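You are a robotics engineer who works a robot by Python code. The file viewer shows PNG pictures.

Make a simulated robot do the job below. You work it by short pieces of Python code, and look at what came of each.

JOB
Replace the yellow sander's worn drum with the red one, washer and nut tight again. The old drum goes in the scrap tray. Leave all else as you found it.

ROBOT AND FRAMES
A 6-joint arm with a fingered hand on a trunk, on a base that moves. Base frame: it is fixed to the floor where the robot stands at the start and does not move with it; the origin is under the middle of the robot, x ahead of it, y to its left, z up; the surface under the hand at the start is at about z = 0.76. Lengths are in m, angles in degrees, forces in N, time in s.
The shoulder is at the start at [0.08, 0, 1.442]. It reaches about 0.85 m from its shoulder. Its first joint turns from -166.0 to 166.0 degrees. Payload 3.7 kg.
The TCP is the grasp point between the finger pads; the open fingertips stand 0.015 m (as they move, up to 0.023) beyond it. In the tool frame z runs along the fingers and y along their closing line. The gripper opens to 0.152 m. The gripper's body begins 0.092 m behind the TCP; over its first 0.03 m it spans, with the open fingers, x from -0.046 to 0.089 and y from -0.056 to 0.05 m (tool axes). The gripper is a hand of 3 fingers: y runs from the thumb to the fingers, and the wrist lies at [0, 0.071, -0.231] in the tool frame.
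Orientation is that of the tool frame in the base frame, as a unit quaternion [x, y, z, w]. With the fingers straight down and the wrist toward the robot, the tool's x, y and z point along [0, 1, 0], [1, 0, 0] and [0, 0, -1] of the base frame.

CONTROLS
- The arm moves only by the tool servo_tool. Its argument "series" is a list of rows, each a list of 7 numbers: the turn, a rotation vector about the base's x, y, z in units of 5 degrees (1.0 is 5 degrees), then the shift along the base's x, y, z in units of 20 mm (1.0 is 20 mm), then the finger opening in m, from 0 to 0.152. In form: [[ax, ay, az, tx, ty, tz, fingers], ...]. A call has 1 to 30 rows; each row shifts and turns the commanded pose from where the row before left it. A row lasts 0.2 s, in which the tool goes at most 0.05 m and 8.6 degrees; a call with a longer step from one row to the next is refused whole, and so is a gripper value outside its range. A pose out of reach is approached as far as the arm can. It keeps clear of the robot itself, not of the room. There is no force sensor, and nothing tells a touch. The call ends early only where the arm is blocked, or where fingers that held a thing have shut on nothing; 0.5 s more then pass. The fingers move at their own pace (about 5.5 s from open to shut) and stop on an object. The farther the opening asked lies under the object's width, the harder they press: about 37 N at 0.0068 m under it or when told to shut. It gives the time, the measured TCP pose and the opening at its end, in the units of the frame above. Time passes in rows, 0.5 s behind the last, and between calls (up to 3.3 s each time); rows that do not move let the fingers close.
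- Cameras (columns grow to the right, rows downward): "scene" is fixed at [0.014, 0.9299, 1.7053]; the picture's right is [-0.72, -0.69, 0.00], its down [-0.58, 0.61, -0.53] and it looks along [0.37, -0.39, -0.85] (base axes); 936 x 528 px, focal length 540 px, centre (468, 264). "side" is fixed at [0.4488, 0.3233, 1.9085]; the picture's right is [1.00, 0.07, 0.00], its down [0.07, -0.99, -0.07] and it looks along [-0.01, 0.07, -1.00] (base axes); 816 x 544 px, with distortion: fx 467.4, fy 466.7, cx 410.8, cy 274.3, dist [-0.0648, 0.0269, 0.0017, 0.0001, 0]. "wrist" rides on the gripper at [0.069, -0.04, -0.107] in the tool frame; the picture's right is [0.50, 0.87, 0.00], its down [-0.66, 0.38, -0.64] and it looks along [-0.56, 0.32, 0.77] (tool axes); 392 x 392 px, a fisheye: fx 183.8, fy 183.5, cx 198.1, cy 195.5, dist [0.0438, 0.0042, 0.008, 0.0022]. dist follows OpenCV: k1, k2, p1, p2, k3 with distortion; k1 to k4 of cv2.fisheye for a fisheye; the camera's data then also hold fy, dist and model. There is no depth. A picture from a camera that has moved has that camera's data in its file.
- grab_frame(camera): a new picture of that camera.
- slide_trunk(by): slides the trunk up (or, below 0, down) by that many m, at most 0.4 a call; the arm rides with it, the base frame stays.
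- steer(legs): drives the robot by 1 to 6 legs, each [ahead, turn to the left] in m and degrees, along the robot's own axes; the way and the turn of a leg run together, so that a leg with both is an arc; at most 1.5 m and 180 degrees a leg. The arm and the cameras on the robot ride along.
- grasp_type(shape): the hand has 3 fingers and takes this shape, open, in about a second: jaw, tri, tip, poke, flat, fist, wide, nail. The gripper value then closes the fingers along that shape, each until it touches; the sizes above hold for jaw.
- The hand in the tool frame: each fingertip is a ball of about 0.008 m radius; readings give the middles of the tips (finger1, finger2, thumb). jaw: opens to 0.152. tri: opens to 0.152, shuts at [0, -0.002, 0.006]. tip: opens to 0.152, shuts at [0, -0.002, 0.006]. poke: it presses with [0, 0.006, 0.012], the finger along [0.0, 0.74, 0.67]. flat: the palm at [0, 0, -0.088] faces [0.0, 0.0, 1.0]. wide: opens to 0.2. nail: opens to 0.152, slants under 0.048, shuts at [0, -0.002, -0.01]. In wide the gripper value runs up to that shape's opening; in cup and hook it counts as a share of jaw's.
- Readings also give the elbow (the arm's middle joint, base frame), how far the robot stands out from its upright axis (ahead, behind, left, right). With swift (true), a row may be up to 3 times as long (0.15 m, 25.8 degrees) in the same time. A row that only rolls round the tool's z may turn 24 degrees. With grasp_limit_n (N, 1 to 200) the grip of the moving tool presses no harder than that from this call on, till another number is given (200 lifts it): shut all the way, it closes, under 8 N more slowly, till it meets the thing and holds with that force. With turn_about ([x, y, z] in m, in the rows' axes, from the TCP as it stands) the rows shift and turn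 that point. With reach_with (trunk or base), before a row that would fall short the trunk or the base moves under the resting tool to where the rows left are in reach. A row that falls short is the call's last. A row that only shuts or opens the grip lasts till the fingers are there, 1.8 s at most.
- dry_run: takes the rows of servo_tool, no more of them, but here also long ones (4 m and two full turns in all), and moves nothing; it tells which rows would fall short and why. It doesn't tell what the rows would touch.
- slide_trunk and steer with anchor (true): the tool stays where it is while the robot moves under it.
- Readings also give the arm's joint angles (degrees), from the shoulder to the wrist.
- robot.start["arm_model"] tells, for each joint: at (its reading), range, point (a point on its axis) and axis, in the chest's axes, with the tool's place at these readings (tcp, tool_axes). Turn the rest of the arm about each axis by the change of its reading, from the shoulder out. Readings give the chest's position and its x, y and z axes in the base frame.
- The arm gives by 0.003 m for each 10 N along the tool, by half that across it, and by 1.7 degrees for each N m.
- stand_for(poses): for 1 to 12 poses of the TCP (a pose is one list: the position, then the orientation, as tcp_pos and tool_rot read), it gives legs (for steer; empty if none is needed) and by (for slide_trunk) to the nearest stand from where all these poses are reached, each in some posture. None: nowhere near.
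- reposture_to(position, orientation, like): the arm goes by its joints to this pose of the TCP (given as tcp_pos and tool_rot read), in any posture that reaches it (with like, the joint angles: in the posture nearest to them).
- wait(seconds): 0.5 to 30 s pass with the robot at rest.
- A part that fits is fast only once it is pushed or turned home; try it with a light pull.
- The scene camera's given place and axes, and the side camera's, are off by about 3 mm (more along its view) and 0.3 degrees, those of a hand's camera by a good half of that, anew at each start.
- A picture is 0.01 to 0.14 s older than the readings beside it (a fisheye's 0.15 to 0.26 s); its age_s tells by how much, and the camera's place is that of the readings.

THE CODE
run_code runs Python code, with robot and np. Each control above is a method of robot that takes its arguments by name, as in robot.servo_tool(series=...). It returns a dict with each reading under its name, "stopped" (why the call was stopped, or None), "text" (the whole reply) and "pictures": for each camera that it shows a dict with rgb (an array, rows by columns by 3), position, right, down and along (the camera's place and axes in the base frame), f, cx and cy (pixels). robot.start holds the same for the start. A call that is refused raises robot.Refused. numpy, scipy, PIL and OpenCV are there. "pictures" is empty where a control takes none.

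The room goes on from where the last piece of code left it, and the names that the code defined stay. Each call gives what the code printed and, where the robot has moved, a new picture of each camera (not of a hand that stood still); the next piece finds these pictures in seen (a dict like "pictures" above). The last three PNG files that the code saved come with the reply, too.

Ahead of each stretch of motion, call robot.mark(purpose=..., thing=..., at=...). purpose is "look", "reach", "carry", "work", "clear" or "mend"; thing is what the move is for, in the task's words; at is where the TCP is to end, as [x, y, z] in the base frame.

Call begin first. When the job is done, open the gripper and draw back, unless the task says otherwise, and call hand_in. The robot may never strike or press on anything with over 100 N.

Request:
begin()

```text
The code runs in /workdir/runs/start0.
clock: 0.0
tcp_pos: [0.4511, 0.3954, 1.0934]
tool_rot: [0.708, 0.706, 0.0, 0.0]
opening: 0.1519
shape: jaw
fingertips: [[0.073, 0.0423, 0.0063], [-0.0728, 0.0422, 0.0061], [0.0001, -0.084, 0.0053]]
joint angles: [-41.8, 77.7, 0.0, 2.3, 27.1, -109.8, 44.3]
elbow: [0.3347, 0.227, 1.3999]
trunk travel left (down, up): [-0.802, 0.038]
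robot x, y, heading: [-0.0033, 0.0004, 0.2]
stands out: [0.584, 0.268, 0.491, 0.304]
chest position: [-0.0007, 0.0008, 1.4414]
chest axes: [[1.0, 0.0, 0.0], [0.0, 1.0, -0.0002], [0.0, 0.0002, 1.0]]
at 0 s; pictures: scene, wrist, side
```

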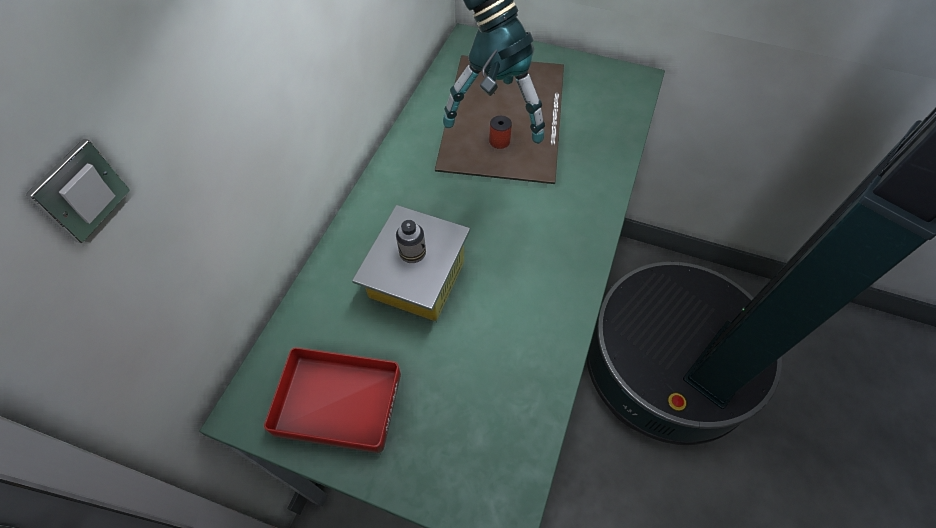

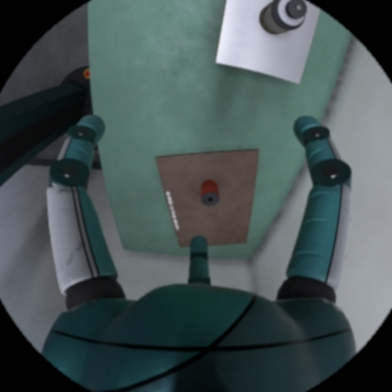

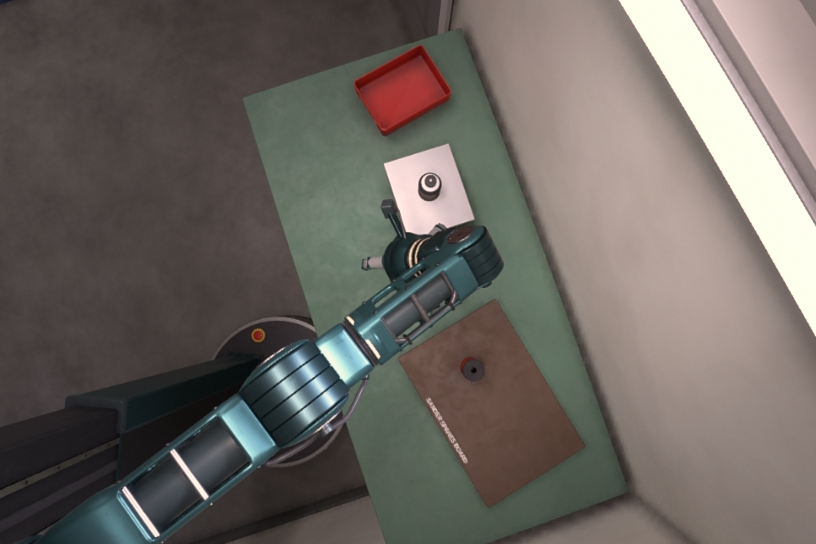

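```python
import cv2, json
from PIL import Image
S=robot.start
print(S.keys())
print(S['text'])
print(S['arm_model'])
for k,p in S['pictures'].items():
    print(k,{a:(b if a!='rgb' else b.shape) for a,b in p.items()})
def crop(p,x0,y0,x1,y1,s,name):
    im=p['rgb'][y0:y1,x0:x1]
    im=cv2.resize(np.ascontiguousarray(im),None,fx=s,fy=s,interpolation=cv2.INTER_CUBIC)
    Image.fromarray(im).save(name)
P=S['pictures']
crop(P['scene'],340,190,490,330,7,'a.png')
crop(P['side'],370,130,490,240,8,'b.png')
crop(P['wrist'],200,0,340,100,7,'c.png')
```

```text
dict_keys(['stopped', 'text', 'clock', 'tcp_pos', 'tool_rot', 'opening', 'shape', 'fingertips', 'joint angles', 'elbow', 'trunk travel left (down, up)', 'robot x, y, heading', 'stands out', 'chest position', 'chest axes', 'pictures', 'arm_model'])
clock: 0.0
tcp_pos: [0.4511, 0.3954, 1.0934]
tool_rot: [0.708, 0.706, 0.0, 0.0]
opening: 0.1519
shape: jaw
fingertips: [[0.073, 0.0423, 0.0063], [-0.0728, 0.0422, 0.0061], [0.0001, -0.084, 0.0053]]
joint angles: [-41.8, 77.7, 0.0, 2.3, 27.1, -109.8, 44.3]
elbow: [0.3347, 0.227, 1.3999]
trunk travel left (down, up): [-0.802, 0.038]
robot x, y, heading: [-0.0033, 0.0004, 0.2]
stands out: [0.584, 0.268, 0.491, 0.304]
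chest position: [-0.0007, 0.0008, 1.4414]
chest axes: [[1.0, 0.0, 0.0], [0.0, 1.0, -0.0002], [0.0, 0.0002, 1.0]]
{'at': [-41.83, 77.7, 0.0, 2.29, 27.1, -109.8, 44.26], 'range': [[-164.0, 164.0], [-66.0, 124.0], [0.0, 0.0], [2.0, 147.0], [-164.0, 164.0], [-115.0, 55.0], [-172.0, 172.0]], 'point': [[0.08, -0.0002, 0.0983], [0.08, -0.0002, 0.0001], [0.1545, 0.0665, -0.0217], [0.334, 0.2272, -0.0383], [0.3909, 0.2781, -0.0874], [0.5215, 0.395, -0.1183], [0.4765, 0.395, -0.1719]], 'axis': [[0.0, 0.0002, -1.0], [0.6669, -0.7452, -0.0001], [0.0, 0.0, 0.0], [0.6669, -0.7452, -0.0001], [0.7338, 0.6568, -0.1736], [0.5347, -0.716, -0.4488], [-0.6429, 0.0, -0.766]], 'slides': [False, False, False, False, False, False, False], 'tcp': [0.4508, 0.395, -0.3488], 'tool_axes': [[-0.0001, 1.0, 0.0001], [1.0, 0.0001, -0.0001], [-0.0001, 0.0001, -1.0]]}
scene {'position': array([0.014 , 0.9299, 1.7053]), 'right': array([-0.7238, -0.69  ,  0.    ]), 'down': array([-0.5842,  0.6127, -0.5323]), 'along': array([ 0.3673, -0.3853, -0.8466]), 'f': 540.2, 'cx': 468.0, 'cy': 264.0, 'age_s': 0.091, 'rgb': (528, 936, 3)}
wrist {'position': array([0.4108, 0.4647, 1.1998]), 'right': array([0.8662, 0.4998, 0.002 ]), 'down': array([ 0.3815, -0.6639,  0.6433]), 'along': array([ 0.3229, -0.5564, -0.7657]), 'f': 183.8, 'cx': 198.1, 'cy': 195.5, 'fy': 183.5, 'dist': array([0.0438, 0.0042, 0.008 , 0.0022]), 'model': 'fisheye', 'age_s': 0.235, 'rgb': (392, 392, 3)}
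side {'position': array([0.4488, 0.3233, 1.9085]), 'right': array([0.9975, 0.0701, 0.    ]), 'down': array([ 0.0699, -0.9948, -0.0737]), 'along': array([-0.0052,  0.0735, -0.9973]), 'f': 467.4, 'cx': 410.8, 'cy': 274.3, 'fy': 466.7, 'dist': array([-0.0648,  0.0269,  0.0017,  0.0001,  0.    ]), 'model': 'radial', 'age_s': 0.071, 'rgb': (544, 816, 3)}
at 0 s; pictures: a.png, b.png, c.png
```

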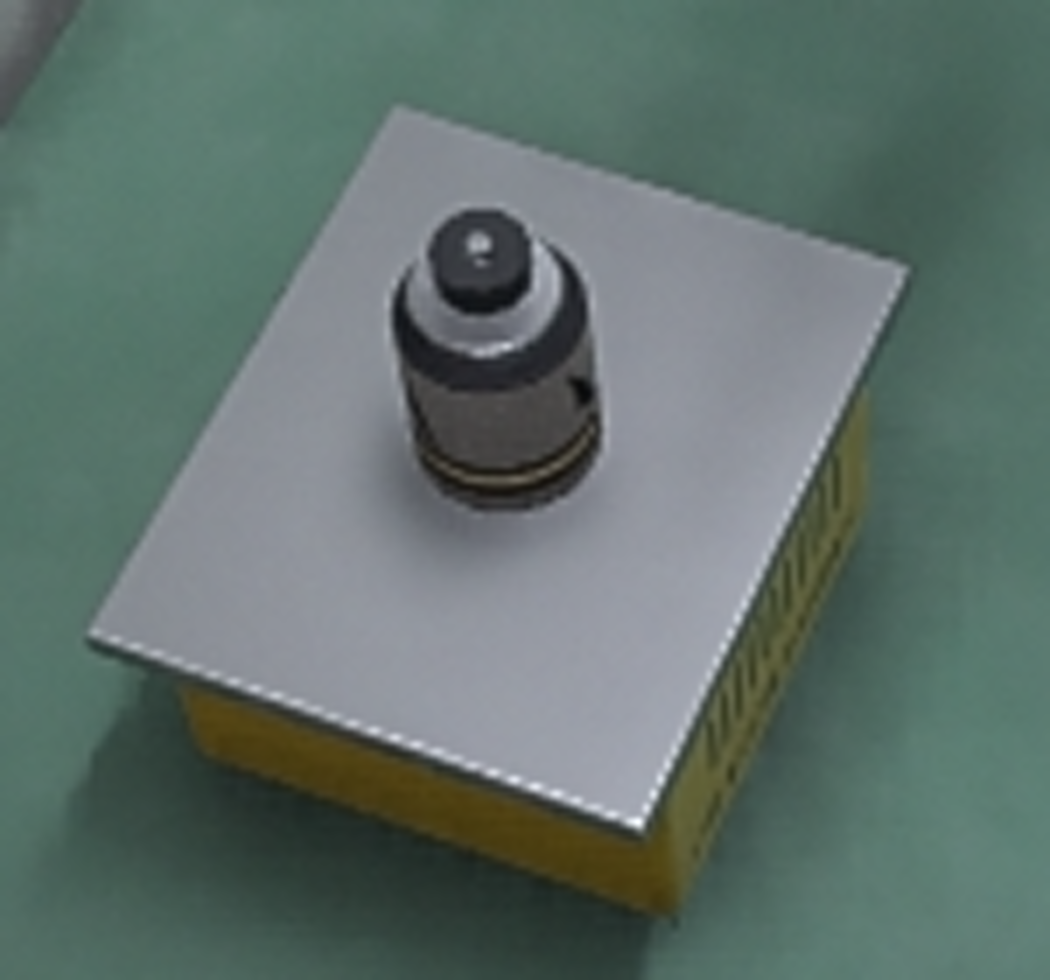

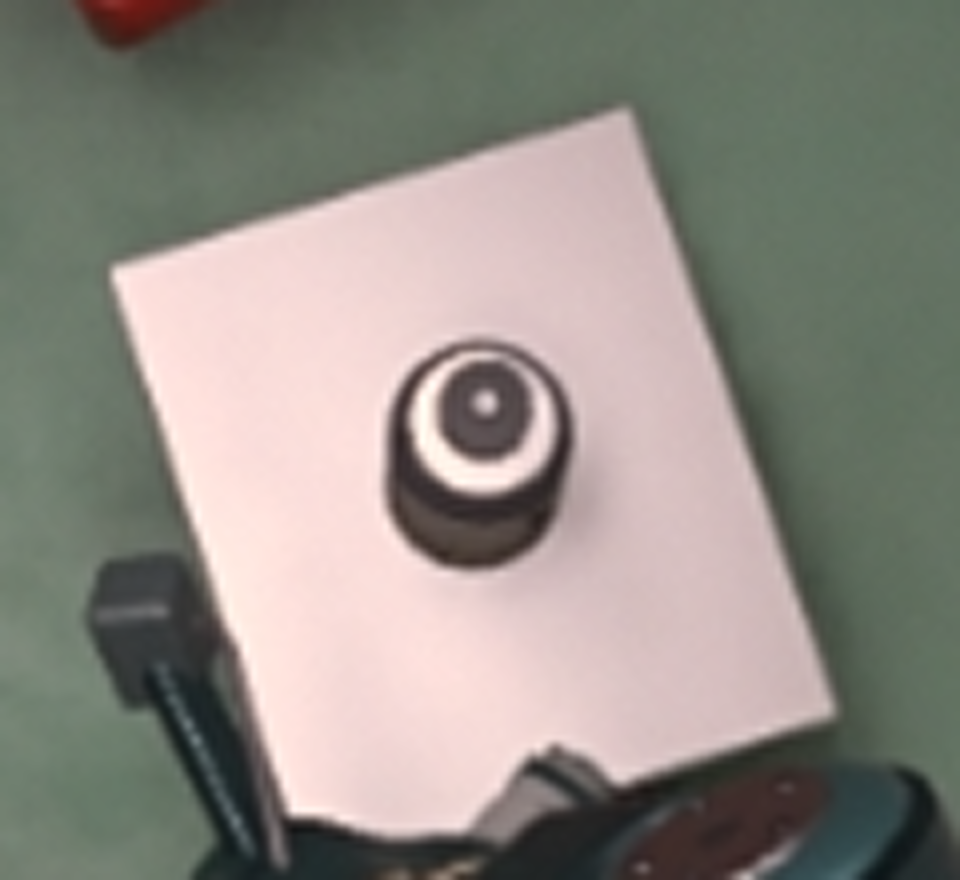

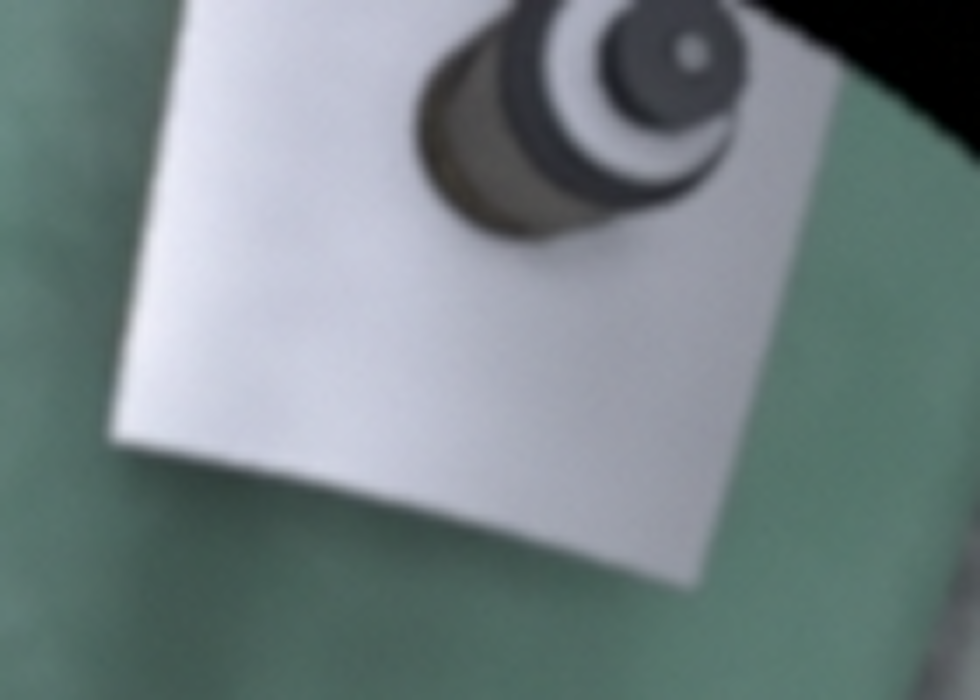

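```python
from scipy.spatial.transform import Rotation as Rot
from scipy.optimize import least_squares
def avg(cam,n=8):
    ims=[];p=None
    for i in range(n):
        r=robot.grab_frame(camera=cam); p=r['pictures'][cam]; ims.append(p['rgb'].astype(np.float32))
    q=dict(p); q['f32']=np.mean(ims,0); q['rgb']=np.clip(q['f32']+.5,0,255).astype(np.uint8)
    return q
def Rm(p):
    R=np.array([p['right'],p['down'],p['along']],float)
    u,s,v=np.linalg.svd(R); return u@v
def K(p): return np.array([[p['f'],0,p['cx']],[0,p.get('fy',p['f']),p['cy']],[0,0,1.]])
def proj(p,X):
    X=np.atleast_2d(np.array(X,float)); c=(X-p['position'])@Rm(p).T
    m=p.get('model')
    if m=='fisheye':
        r=np.hypot(c[:,0],c[:,1]); th=np.arctan2(r,c[:,2]); k=p['dist']
        td=th*(1+k[0]*th**2+k[1]*th**4+k[2]*th**6+k[3]*th**8)
        x=c[:,0]/np.maximum(r,1e-12)*td; y=c[:,1]/np.maximum(r,1e-12)*td
    else:
        x=c[:,0]/c[:,2]; y=c[:,1]/c[:,2]
        if m=='radial':
            k1,k2,p1,p2,k3=p['dist']; r2=x*x+y*y; f=1+k1*r2+k2*r2**2+k3*r2**3
            x,y=x*f+2*p1*x*y+p2*(r2+2*x*x), y*f+p1*(r2+2*y*y)+2*p2*x*y
    return np.stack([p['f']*x+p['cx'],p.get('fy',p['f'])*y+p['cy']],1)
def ray(p,uv):
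    uv=np.array(uv,float).reshape(-1,1,2); m=p.get('model')
    if m=='fisheye': n=cv2.fisheye.undistortPoints(uv,K(p),np.array(p['dist'],float))
    elif m=='radial': n=cv2.undistortPoints(uv,K(p),np.array(p['dist'],float))
    else: n=cv2.undistortPoints(uv,K(p),None)
    n=n.reshape(-1,2); d=np.c_[n,np.ones(len(n))]@Rm(p)
    return d/np.linalg.norm(d,axis=1,keepdims=True)
def onz(p,uv,z):
    d=ray(p,uv); return p['position']+d*((z-p['position'][2])/d[:,2:3])
def tri(obs):
    A=np.zeros((3,3));b=np.zeros(3)
    for p,uv in obs:
        d=ray(p,uv)[0]; M=np.eye(3)-np.outer(d,d); A+=M; b+=M@p['position']
    X=np.linalg.solve(A,b)
    return X,[np.round(proj(p,X)[0]-uv,2) for p,uv in obs]
A0={c:avg(c,10) for c in ['scene','side','wrist']}
print(robot.grab_frame(camera='side')['text'])
crop(A0['scene'],385,210,440,270,16,'a.png')
crop(A0['side'],405,160,455,210,18,'b.png')
crop(A0['scene'],475,105,525,155,18,'c.png')
```

```text
taken
at 0 s; pictures: a.png, b.png, c.png
```

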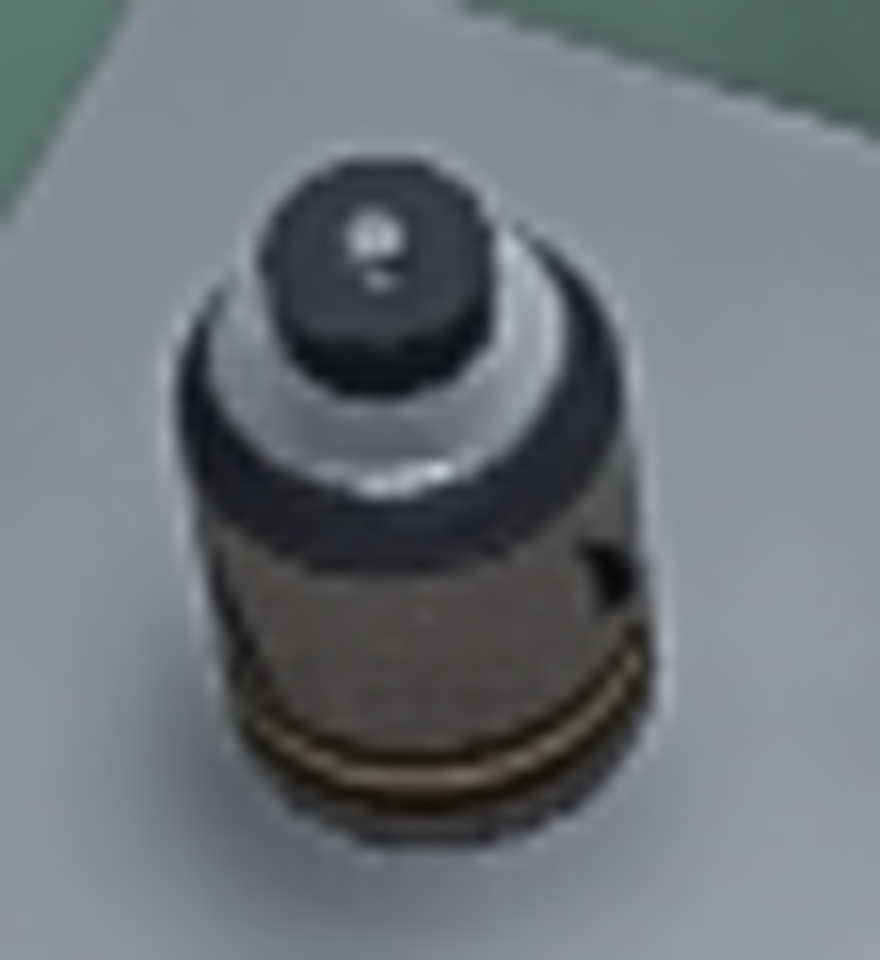

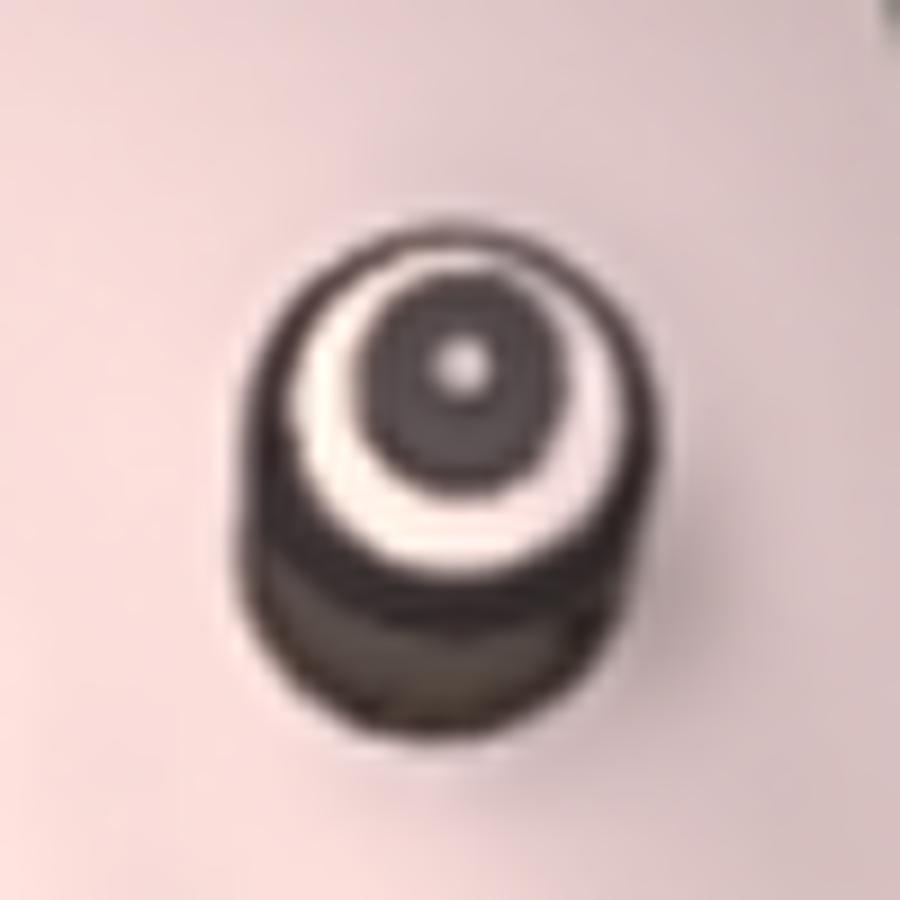

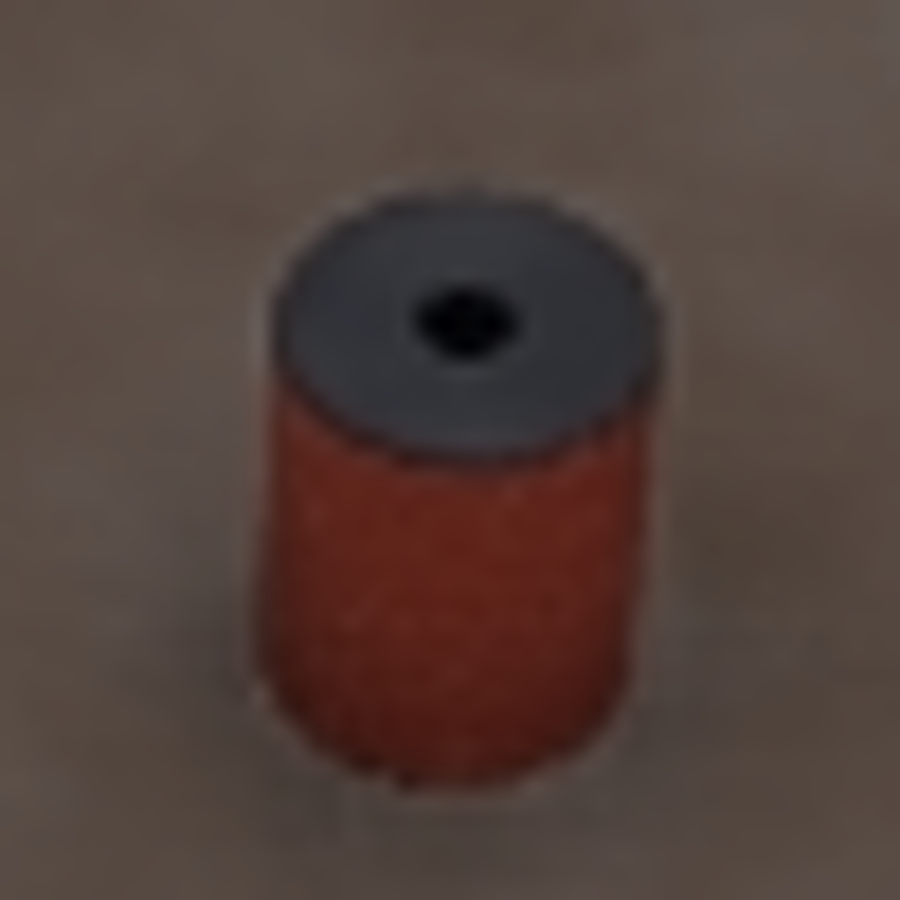

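```python
crop(A0['scene'],250,200,490,470,4,'a.png')
crop(A0['side'],385,285,600,520,4,'b.png')
crop(A0['wrist'],130,0,330,260,4,'c.png')
```

```text
at 0 s; pictures: a.png, b.png, c.png
```

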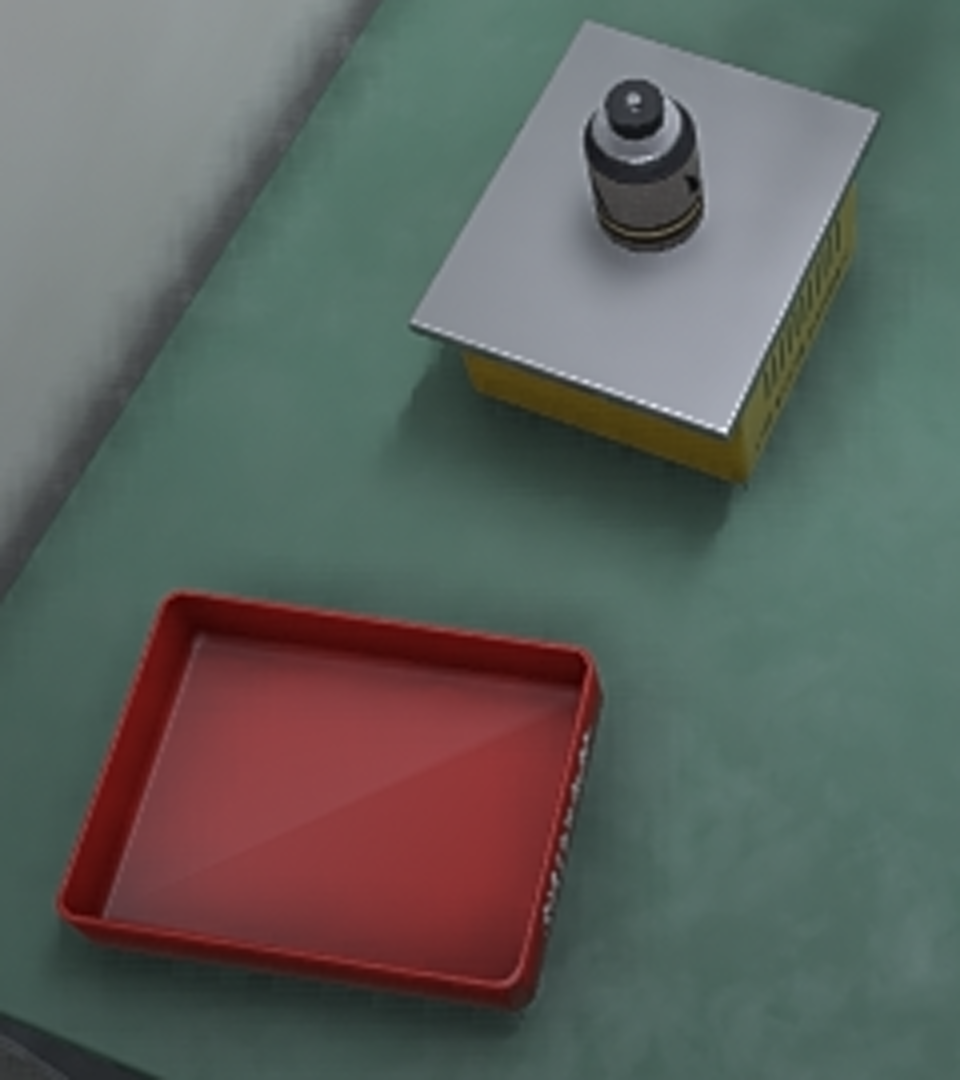

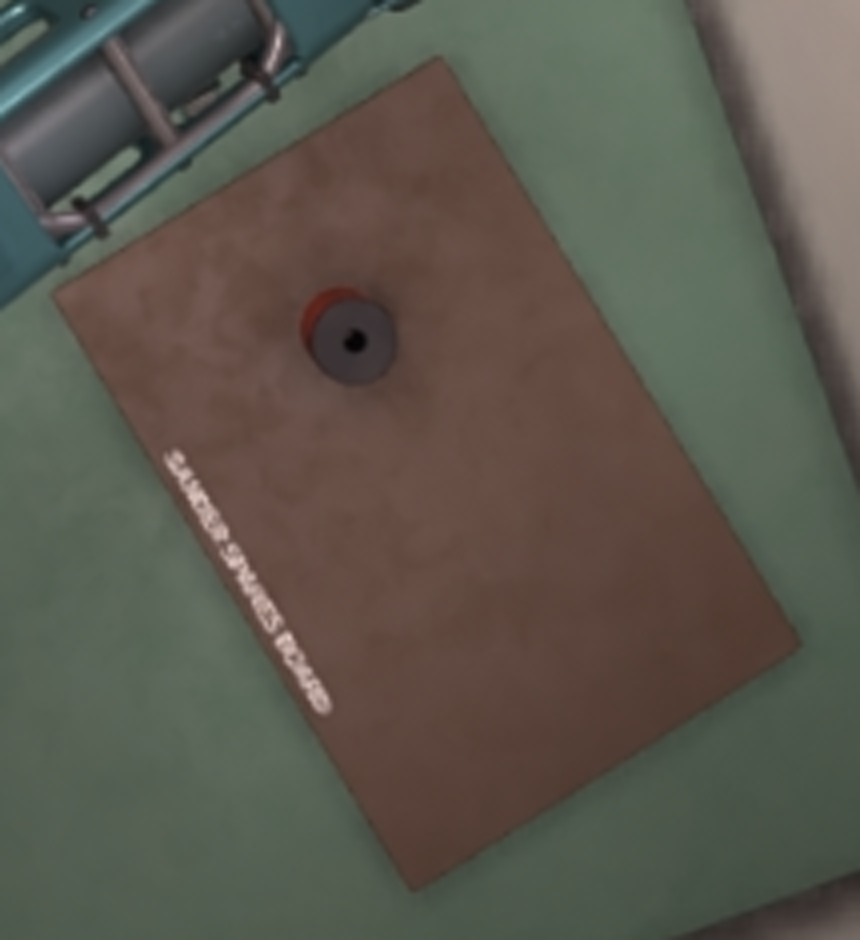

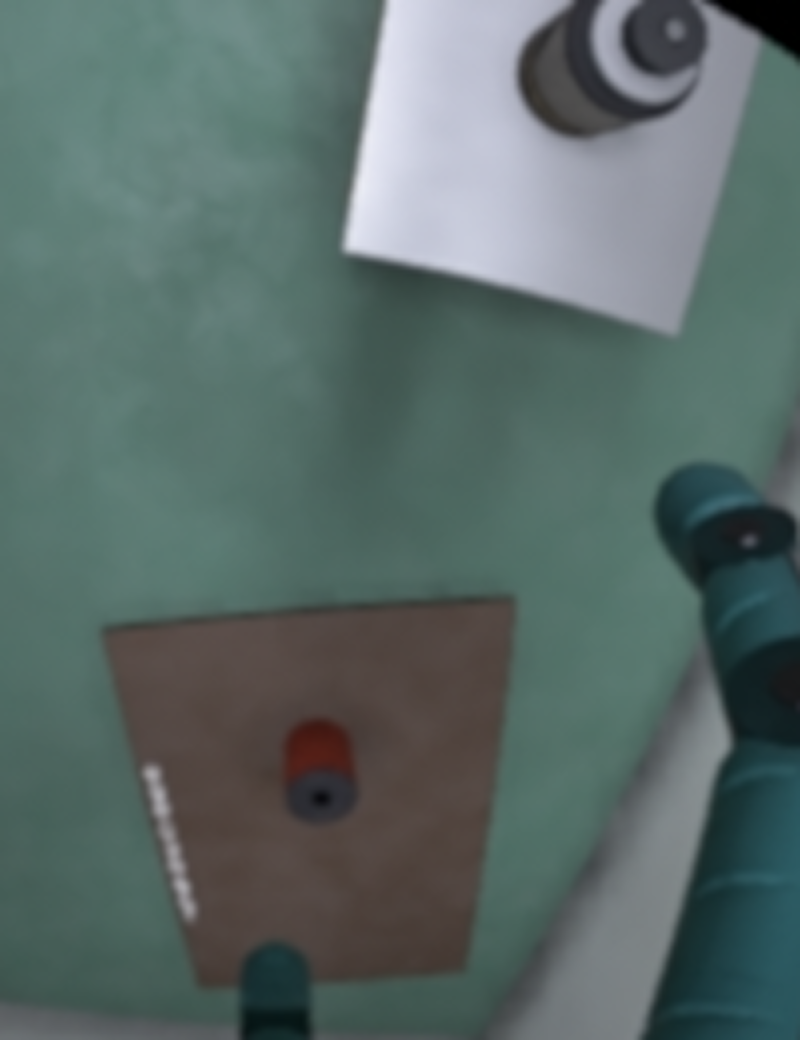

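```python
def c2(x0,y0,s,u,v): return np.array([x0+(u+.5)/s-.5,y0+(v+.5)/s-.5])
sc,sd,wr=A0['scene'],A0['side'],A0['wrist']
pts={
'tip':[(sc,c2(385,210,16,375,236)),(sd,c2(405,160,18,463,366)),(wr,c2(200,0,7,691,52))],
'redtop':[(sc,c2(475,105,18,467,324)),(sd,c2(385,285,4,354.5,341)),(wr,c2(130,0,4,321.5,797))],
'pl1':[(sc,c2(340,190,7,397,102)),(sd,c2(370,130,8,838,714)),(wr,c2(200,0,7,699,589))],
'pl2':[(sc,c2(340,190,7,911,266)),(wr,c2(200,0,7,110,441))],
'pl3':[(sc,c2(340,190,7,642,829)),(sd,c2(370,130,8,110,267))],
'pl4':[(sc,c2(340,190,7,88,636)),(sd,c2(370,130,8,630,105))],
'b1':[(sc,np.array([435,170.5])),(sd,c2(385,285,4,441,55)),(wr,c2(130,0,4,515,598))],
'b2':[(sc,np.array([555,182])),(sd,c2(385,285,4,51,294)),(wr,c2(130,0,4,104,630))],
'b3':[(sc,np.array([563.5,64])),(sd,c2(385,285,4,415,892)),(wr,c2(130,0,4,200,990))],
't1':[(sc,np.array([200,431])),(sd,np.array([461,28]))],
't2':[(sc,np.array([458,25])),(sd,np.array([627,492]))],
'tr1':[(sc,c2(250,200,4,172,596)),(sd,np.array([451,92]))],
'tr2':[(sc,c2(250,200,4,590,652)),(sd,np.array([385,134]))],
'tr3':[(sc,c2(250,200,4,515,983)),(sd,np.array([355,84]))],
'tr4':[(sc,c2(250,200,4,62,915)),(sd,np.array([421,45]))],
}
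for k,o in pts.items():
    X,e=tri(o); print(k,np.round(X,4),e)
```

```text
tip [0.4719 0.5978 0.9501] [array([ 0.97, -0.12]), array([ 0.75, -1.23]), array([-1.01,  0.64])]
redtop [0.605  0.1955 0.8227] [array([1.73, 0.56]), array([ 1.34, -0.96]), array([0.14, 0.33])]
pl1 [0.5801 0.5408 0.86  ] [array([ 0.64, -0.12]), array([ 0.75, -1.48]), array([-1.18,  0.64])]
pl2 [0.4349 0.4827 0.8604] [array([0.33, 0.05]), array([ 0.39, -0.03])]
pl3 [0.3635 0.6545 0.8587] [array([0.99, 0.15]), array([ 0.62, -0.44])]
pl4 [0.5096 0.714  0.8562] [array([0.7 , 0.13]), array([ 0.43, -0.35])]
b1 [0.6556 0.3656 0.7585] [array([0.72, 0.24]), array([ 0.88, -0.87]), array([-0.46,  0.29])]
b2 [0.4278 0.2046 0.7629] [array([1.31, 0.89]), array([ 1.4 , -1.15]), array([-0.34,  0.9 ])]
b3 [ 0.6712 -0.1382  0.7627] [array([1.8 , 0.23]), array([ 1.24, -0.96]), array([0.27, 0.12])]
t1 [0.5288 1.0681 0.7519] [array([-0.13, -0.01]), array([-0.06,  0.06])]
t2 [ 1.019  -0.0893  0.7399] [array([1.74, 0.33]), array([ 1.78, -1.1 ])]
tr1 [0.5111 0.8658 0.7989] [array([0.42, 0.07]), array([ 0.23, -0.2 ])]
tr2 [0.3569 0.7509 0.7894] [array([1.47, 0.21]), array([ 0.86, -0.65])]
tr3 [0.2715 0.8717 0.7963] [array([0.53, 0.07]), array([ 0.28, -0.22])]
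tr4 [0.4281 0.984  0.8   ] [array([0.06, 0.01]), array([ 0.03, -0.03])]
at 0 s; pictures: none, as the robot has not moved
```

```python
AM=S['arm_model']
q0=np.array(AM['at']); PT=np.array(AM['point']); AX=np.array(AM['axis']); RG=np.array(AM['range'])
tcp0=np.array(AM['tcp']); R0=np.array(AM['tool_axes']).T
J=[0,1,3,4,5,6]
def fk(q,allp=False):
    R=np.eye(3);t=np.zeros(3);ps=[];axs=[]
    for i in J:
        ps.append(R@PT[i]+t); axs.append(R@AX[i])
        Ri=Rot.from_rotvec(AX[i]/np.linalg.norm(AX[i])*np.radians(q[i]-q0[i])).as_matrix()
        ti=PT[i]-Ri@PT[i]
        t=R@ti+t; R=R@Ri
    if allp: return R@tcp0+t,R@R0,np.array(ps),np.array(axs)
    return R@tcp0+t,R@R0
p,R,ps,axs=fk(np.zeros(7),True); print(np.round(p,3),np.round(R,3),np.round(ps,4),np.round(axs,3),sep='\n')
print('table', onz(sd,[[243,98],[385,543],[461,28],[627,492]],0.755))
print('table', onz(sc,[[664,70],[540,527],[200,431],[458,25]],0.755))
def Rdown(yaw):  # yaw: direction of tool y in base (deg)
    a=np.radians(yaw); y=np.array([np.cos(a),np.sin(a),0]); z=np.array([0,0,-1.]); return np.c_[np.cross(y,z),y,z]
def pose(p,yaw): return list(map(float,p))+list(map(float,Rot.from_matrix(Rdown(yaw)).as_quat()))
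print(robot.stand_for(poses=[pose([.472,.598,.945],y) for y in (-60,0,60,120)]+[pose([.605,.196,.81],0),pose([.39,.87,.81],60)]))
Image.fromarray(cv2.resize(sc['rgb'],None,fx=1.6,fy=1.6)).save('a.png')
Image.fromarray(cv2.resize(sd['rgb'],None,fx=1.6,fy=1.6)).save('b.png')
```

```text
[ 0.174 -0.    -0.825]
[[ 0.     0.766  0.643]
 [ 1.    -0.    -0.   ]
 [ 0.     0.643 -0.766]]
[[ 8.000e-02 -2.000e-04  9.830e-02]
 [ 8.000e-02 -2.000e-04  1.000e-04]
 [ 1.150e-01 -1.000e-04 -3.412e-01]
 [ 8.000e-02 -1.000e-04 -4.249e-01]
 [ 8.000e-02 -1.000e-04 -6.029e-01]
 [ 8.000e-02 -0.000e+00 -6.729e-01]]
[[ 0.  0. -1.]
 [-0. -1. -0.]
 [-0. -1. -0.]
 [ 0.  0. -1.]
 [-0. -1. -0.]
 [ 0.  0. -1.]]
table [[-0.02339434  0.83626909  0.755     ]
 [ 0.42625555 -0.24505259  0.755     ]
 [ 0.52872228  1.06633337  0.755     ]
 [ 1.0073124  -0.08682413  0.755     ]]
table [[ 0.46996007 -0.31081727  0.755     ]
 [ 0.00232179  0.77610781  0.755     ]
 [ 0.52693765  1.06756036  0.755     ]
 [ 1.00795546 -0.07098788  0.755     ]]
{'stopped': None, 'text': 'legs: None\nby: None', 'legs': None, 'by': None, 'pictures': {}}
at 0 s; pictures: scene, wrist, side, a.png, b.png
```

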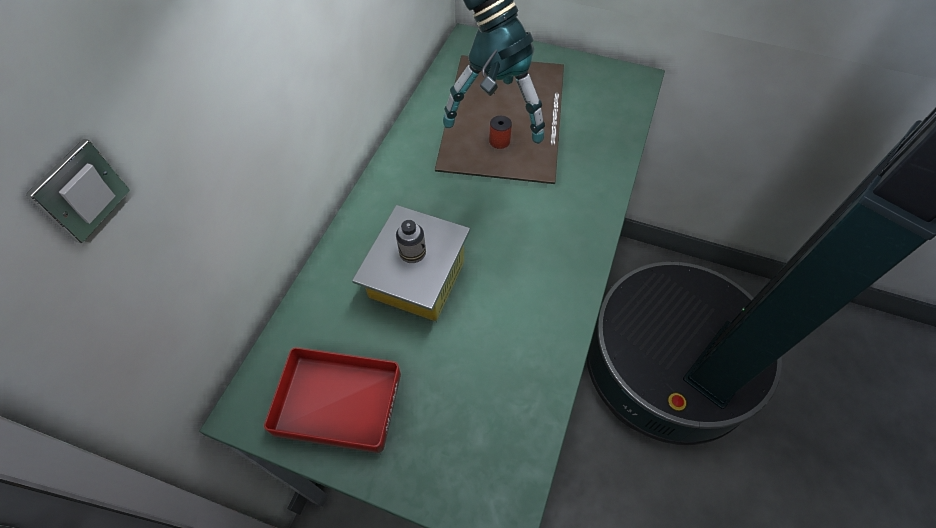

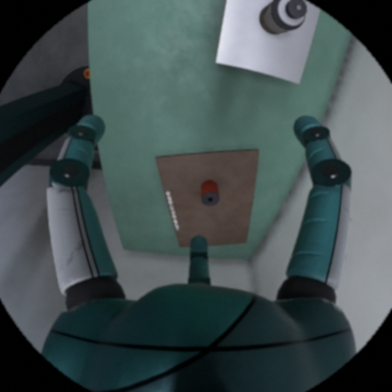

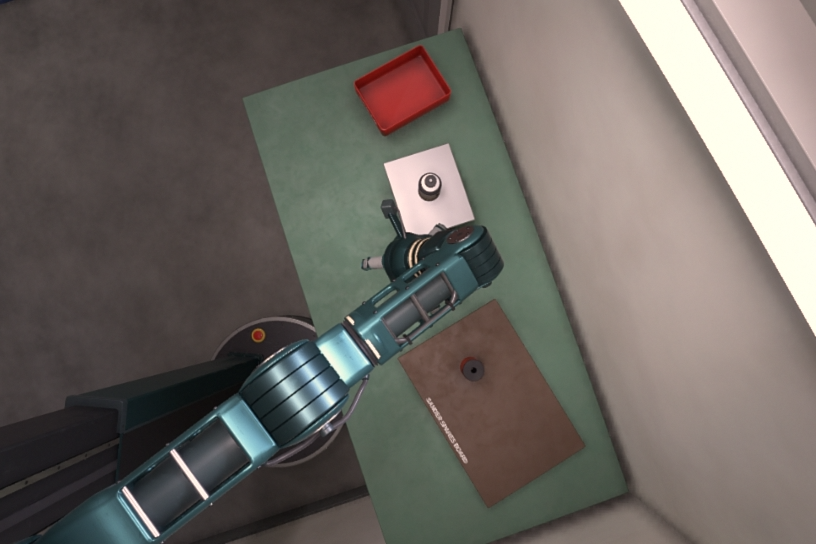

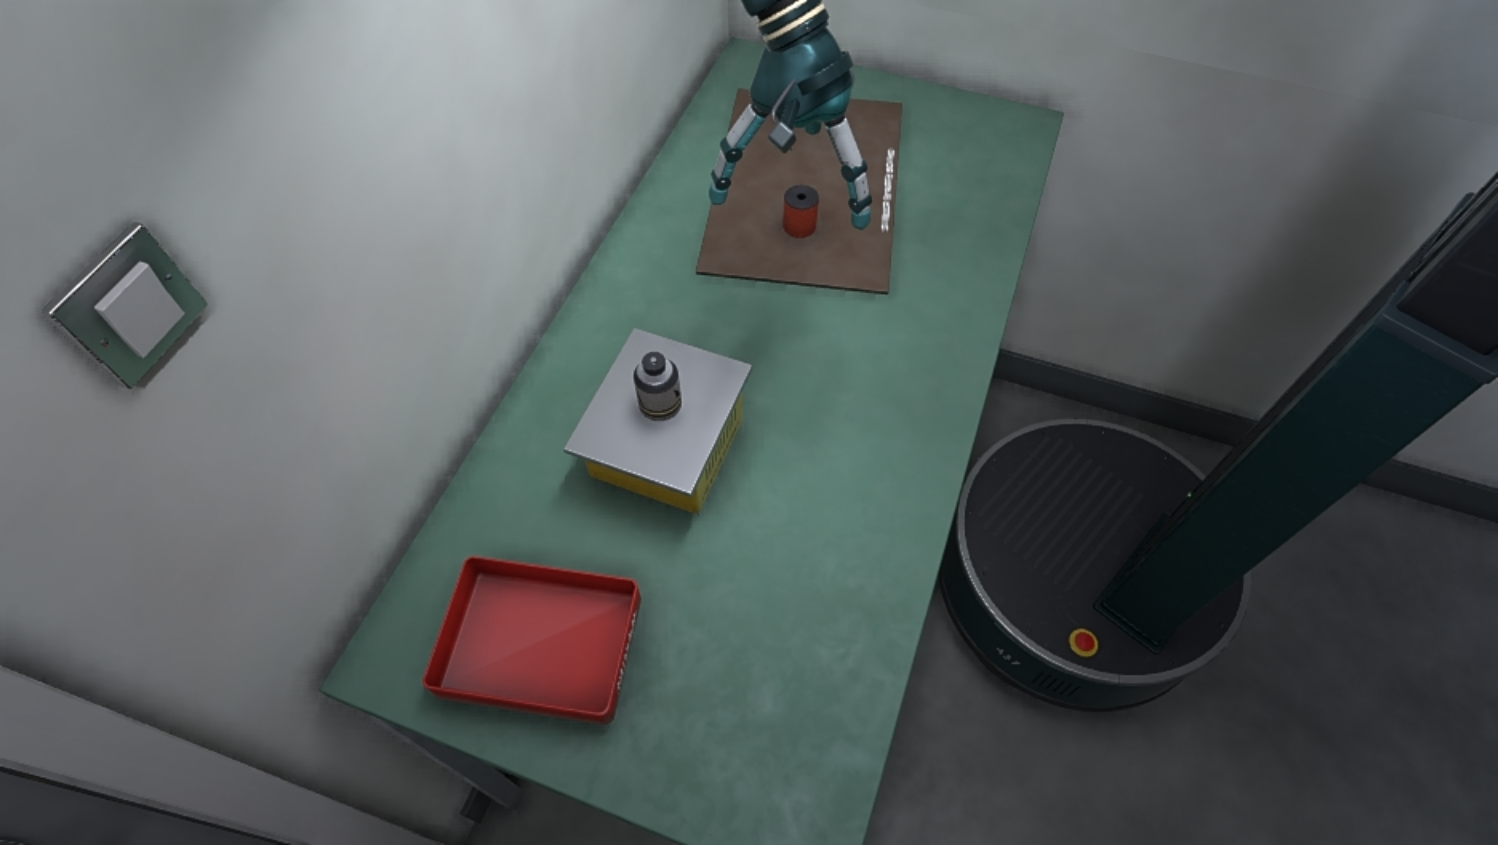

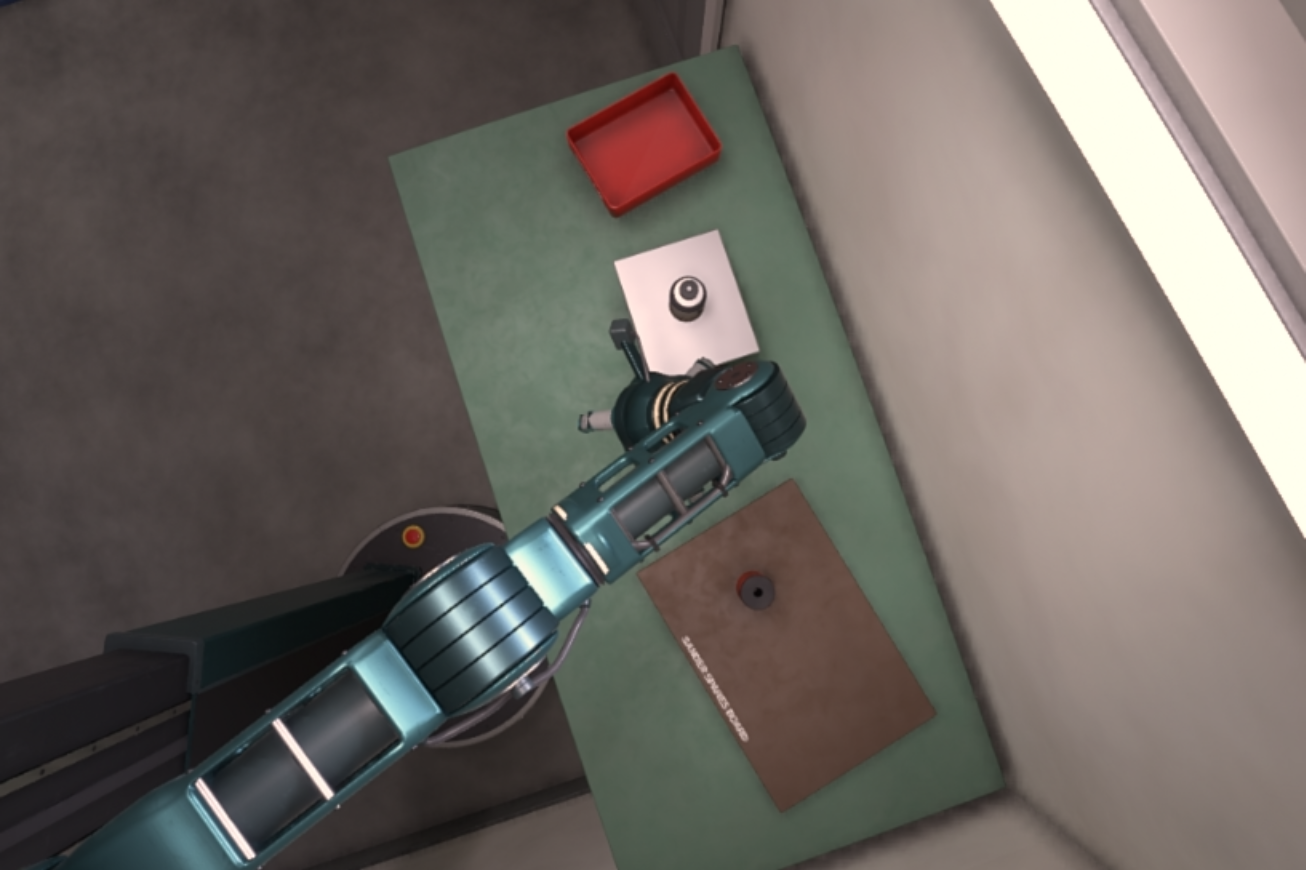

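```python
pz,Rz0,psz,axz=fk(np.zeros(7),True)
WT=Rz0.T@(psz[4]-pz); print('wrist in tool',WT)
L1=np.hypot(.035,.3413); L2=np.hypot(.035,.2617); a1=np.arctan2(.035,.3413); a2=np.arctan2(.035,.2617)
def wrap(a): return (a+180)%360-180
def ik(p,R):
    # p,R in chest frame; elbow-down branch, wrist pitch negative
    w=p+R@WT-np.array([.08,0,0]); h=np.hypot(w[0],w[1]); d=np.linalg.norm(w)
    if d>=L1+L2: return None
    q1=-np.degrees(np.arctan2(w[1],w[0]))
    b=np.arccos((d*d-L1*L1-L2*L2)/(2*L1*L2)); ph=np.arctan2(h,-w[2])
    u=ph-np.arctan2(L2*np.sin(b),L1+L2*np.cos(b))
    q2=np.degrees(u-a1); q4=np.degrees(b+a1+a2)
    Rf=Rot.from_euler('z',-q1,degrees=True).as_matrix()@Rot.from_euler('y',-(q2+q4),degrees=True).as_matrix()
    M=Rf.T@R@Rz0.T
    e=Rot.from_matrix(M).as_euler('ZYZ',degrees=True)
    return np.array([q1,q2,0,q4,-e[0],-e[1],-e[2]])
def ikw(p,yaw,bx,by,hd,cz):
    Rb=Rot.from_euler('z',hd,degrees=True).as_matrix()
    return ik(Rb.T@(np.array(p)-[bx,by,cz]),Rb.T@Rdown(yaw))
q=ikw([.5,0.05,.945],30,0,0,0,1.46); print(q,fk(q))
for cz in (1.40,1.42,1.4414,1.46,1.475):
    for D in (.42,.44,.45,.46,.47,.48,.49):
        out=[]
        for z in (.94,.965):
            qs=[ikw([.08+D,0,z],y,0,0,0,cz) for y in range(0,171,10)]
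            if any(q is None for q in qs): out.append('far'); continue
            qs=np.array(qs); out.append('q4 %.0f..%.0f q6min %.1f q7 %.0f'%(qs[:,3].min(),qs[:,3].max(),qs[:,5].min(),qs[-1,6]))
        print(cz,D,out)
crop(sc,150,380,450,528,4,'a.png')
```

```text
wrist in tool [ 8.61071645e-06  7.06746534e-02 -2.30508997e-01]
[ -10.05725923   35.34709094    0.           56.54203217  -16.39942567
 -128.9869707   -26.03825237] (array([ 0.500037  ,  0.04989702, -0.51492212]), array([[-5.00213089e-01,  8.65902358e-01,  2.35278289e-05],
       [ 8.65902344e-01,  5.00213071e-01,  1.58592826e-04],
       [ 1.25546972e-04,  9.96930072e-05, -9.99999997e-01]]))
1.4 0.42 ['q4 68..107 q6min -143.5 q7 -169', 'q4 72..111 q6min -148.3 q7 -170']
1.4 0.44 ['q4 59..103 q6min -139.5 q7 -169', 'q4 64..106 q6min -144.6 q7 -170']
1.4 0.45 ['q4 55..100 q6min -137.2 q7 -169', 'q4 60..104 q6min -142.4 q7 -170']
1.4 0.46 ['q4 49..98 q6min -134.6 q7 -169', 'q4 55..101 q6min -140.0 q7 -170']
1.4 0.47 ['q4 43..95 q6min -131.4 q7 -169', 'q4 49..99 q6min -137.3 q7 -170']
1.4 0.48 ['q4 35..93 q6min -127.2 q7 -169', 'q4 43..96 q6min -134.0 q7 -170']
1.4 0.49 ['q4 21..90 q6min -121.7 q7 -169', 'q4 35..94 q6min -129.7 q7 -170']
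1.42 0.42 ['q4 64..104 q6min -139.4 q7 -169', 'q4 69..108 q6min -144.5 q7 -170']
1.42 0.44 ['q4 55..100 q6min -135.2 q7 -169', 'q4 60..103 q6min -140.6 q7 -169']
1.42 0.45 ['q4 50..97 q6min -132.6 q7 -169', 'q4 56..101 q6min -138.3 q7 -169']
1.42 0.46 ['q4 44..95 q6min -129.6 q7 -169', 'q4 51..99 q6min -135.7 q7 -169']
1.42 0.47 ['q4 36..92 q6min -125.7 q7 -168', 'q4 44..96 q6min -132.6 q7 -169']
1.42 0.48 ['q4 24..90 q6min -120.4 q7 -168', 'q4 37..93 q6min -128.7 q7 -169']
1.42 0.49 ['far', 'q4 25..91 q6min -123.3 q7 -169']
1.4414 0.42 ['q4 59..101 q6min -134.7 q7 -168', 'q4 65..105 q6min -140.1 q7 -169']
1.4414 0.44 ['q4 49..96 q6min -130.0 q7 -168', 'q4 56..100 q6min -136.0 q7 -169']
1.4414 0.45 ['q4 43..94 q6min -127.1 q7 -168', 'q4 51..98 q6min -133.5 q7 -169']
1.4414 0.46 ['q4 36..91 q6min -123.2 q7 -168', 'q4 45..95 q6min -130.6 q7 -169']
1.4414 0.47 ['q4 24..89 q6min -118.1 q7 -168', 'q4 38..93 q6min -126.8 q7 -169']
1.4414 0.48 ['far', 'q4 27..90 q6min -121.7 q7 -169']
1.4414 0.49 ['far', 'far']
1.46 0.42 ['q4 54..97 q6min -130.3 q7 -168', 'q4 61..102 q6min -136.1 q7 -168']
1.46 0.44 ['q4 43..93 q6min -125.0 q7 -167', 'q4 51..97 q6min -131.6 q7 -168']
1.46 0.45 ['q4 36..90 q6min -121.2 q7 -167', 'q4 45..95 q6min -128.8 q7 -168']
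1.46 0.46 ['q4 24..88 q6min -116.2 q7 -167', 'q4 39..92 q6min -125.3 q7 -168']
1.46 0.47 ['far', 'q4 29..90 q6min -120.4 q7 -168']
1.46 0.48 ['far', 'far']
1.46 0.49 ['far', 'far']
1.475 0.42 ['q4 50..95 q6min -126.4 q7 -167', 'q4 57..99 q6min -132.7 q7 -168']
1.475 0.44 ['q4 37..90 q6min -120.1 q7 -167', 'q4 47..95 q6min -127.8 q7 -168']
1.475 0.45 ['q4 27..87 q6min -115.3 q7 -167', 'q4 40..92 q6min -124.5 q7 -168']
1.475 0.46 ['far', 'q4 31..90 q6min -120.1 q7 -168']
1.475 0.47 ['far', 'far']
1.475 0.48 ['far', 'far']
1.475 0.49 ['far', 'far']
at 0 s; pictures: a.png
```

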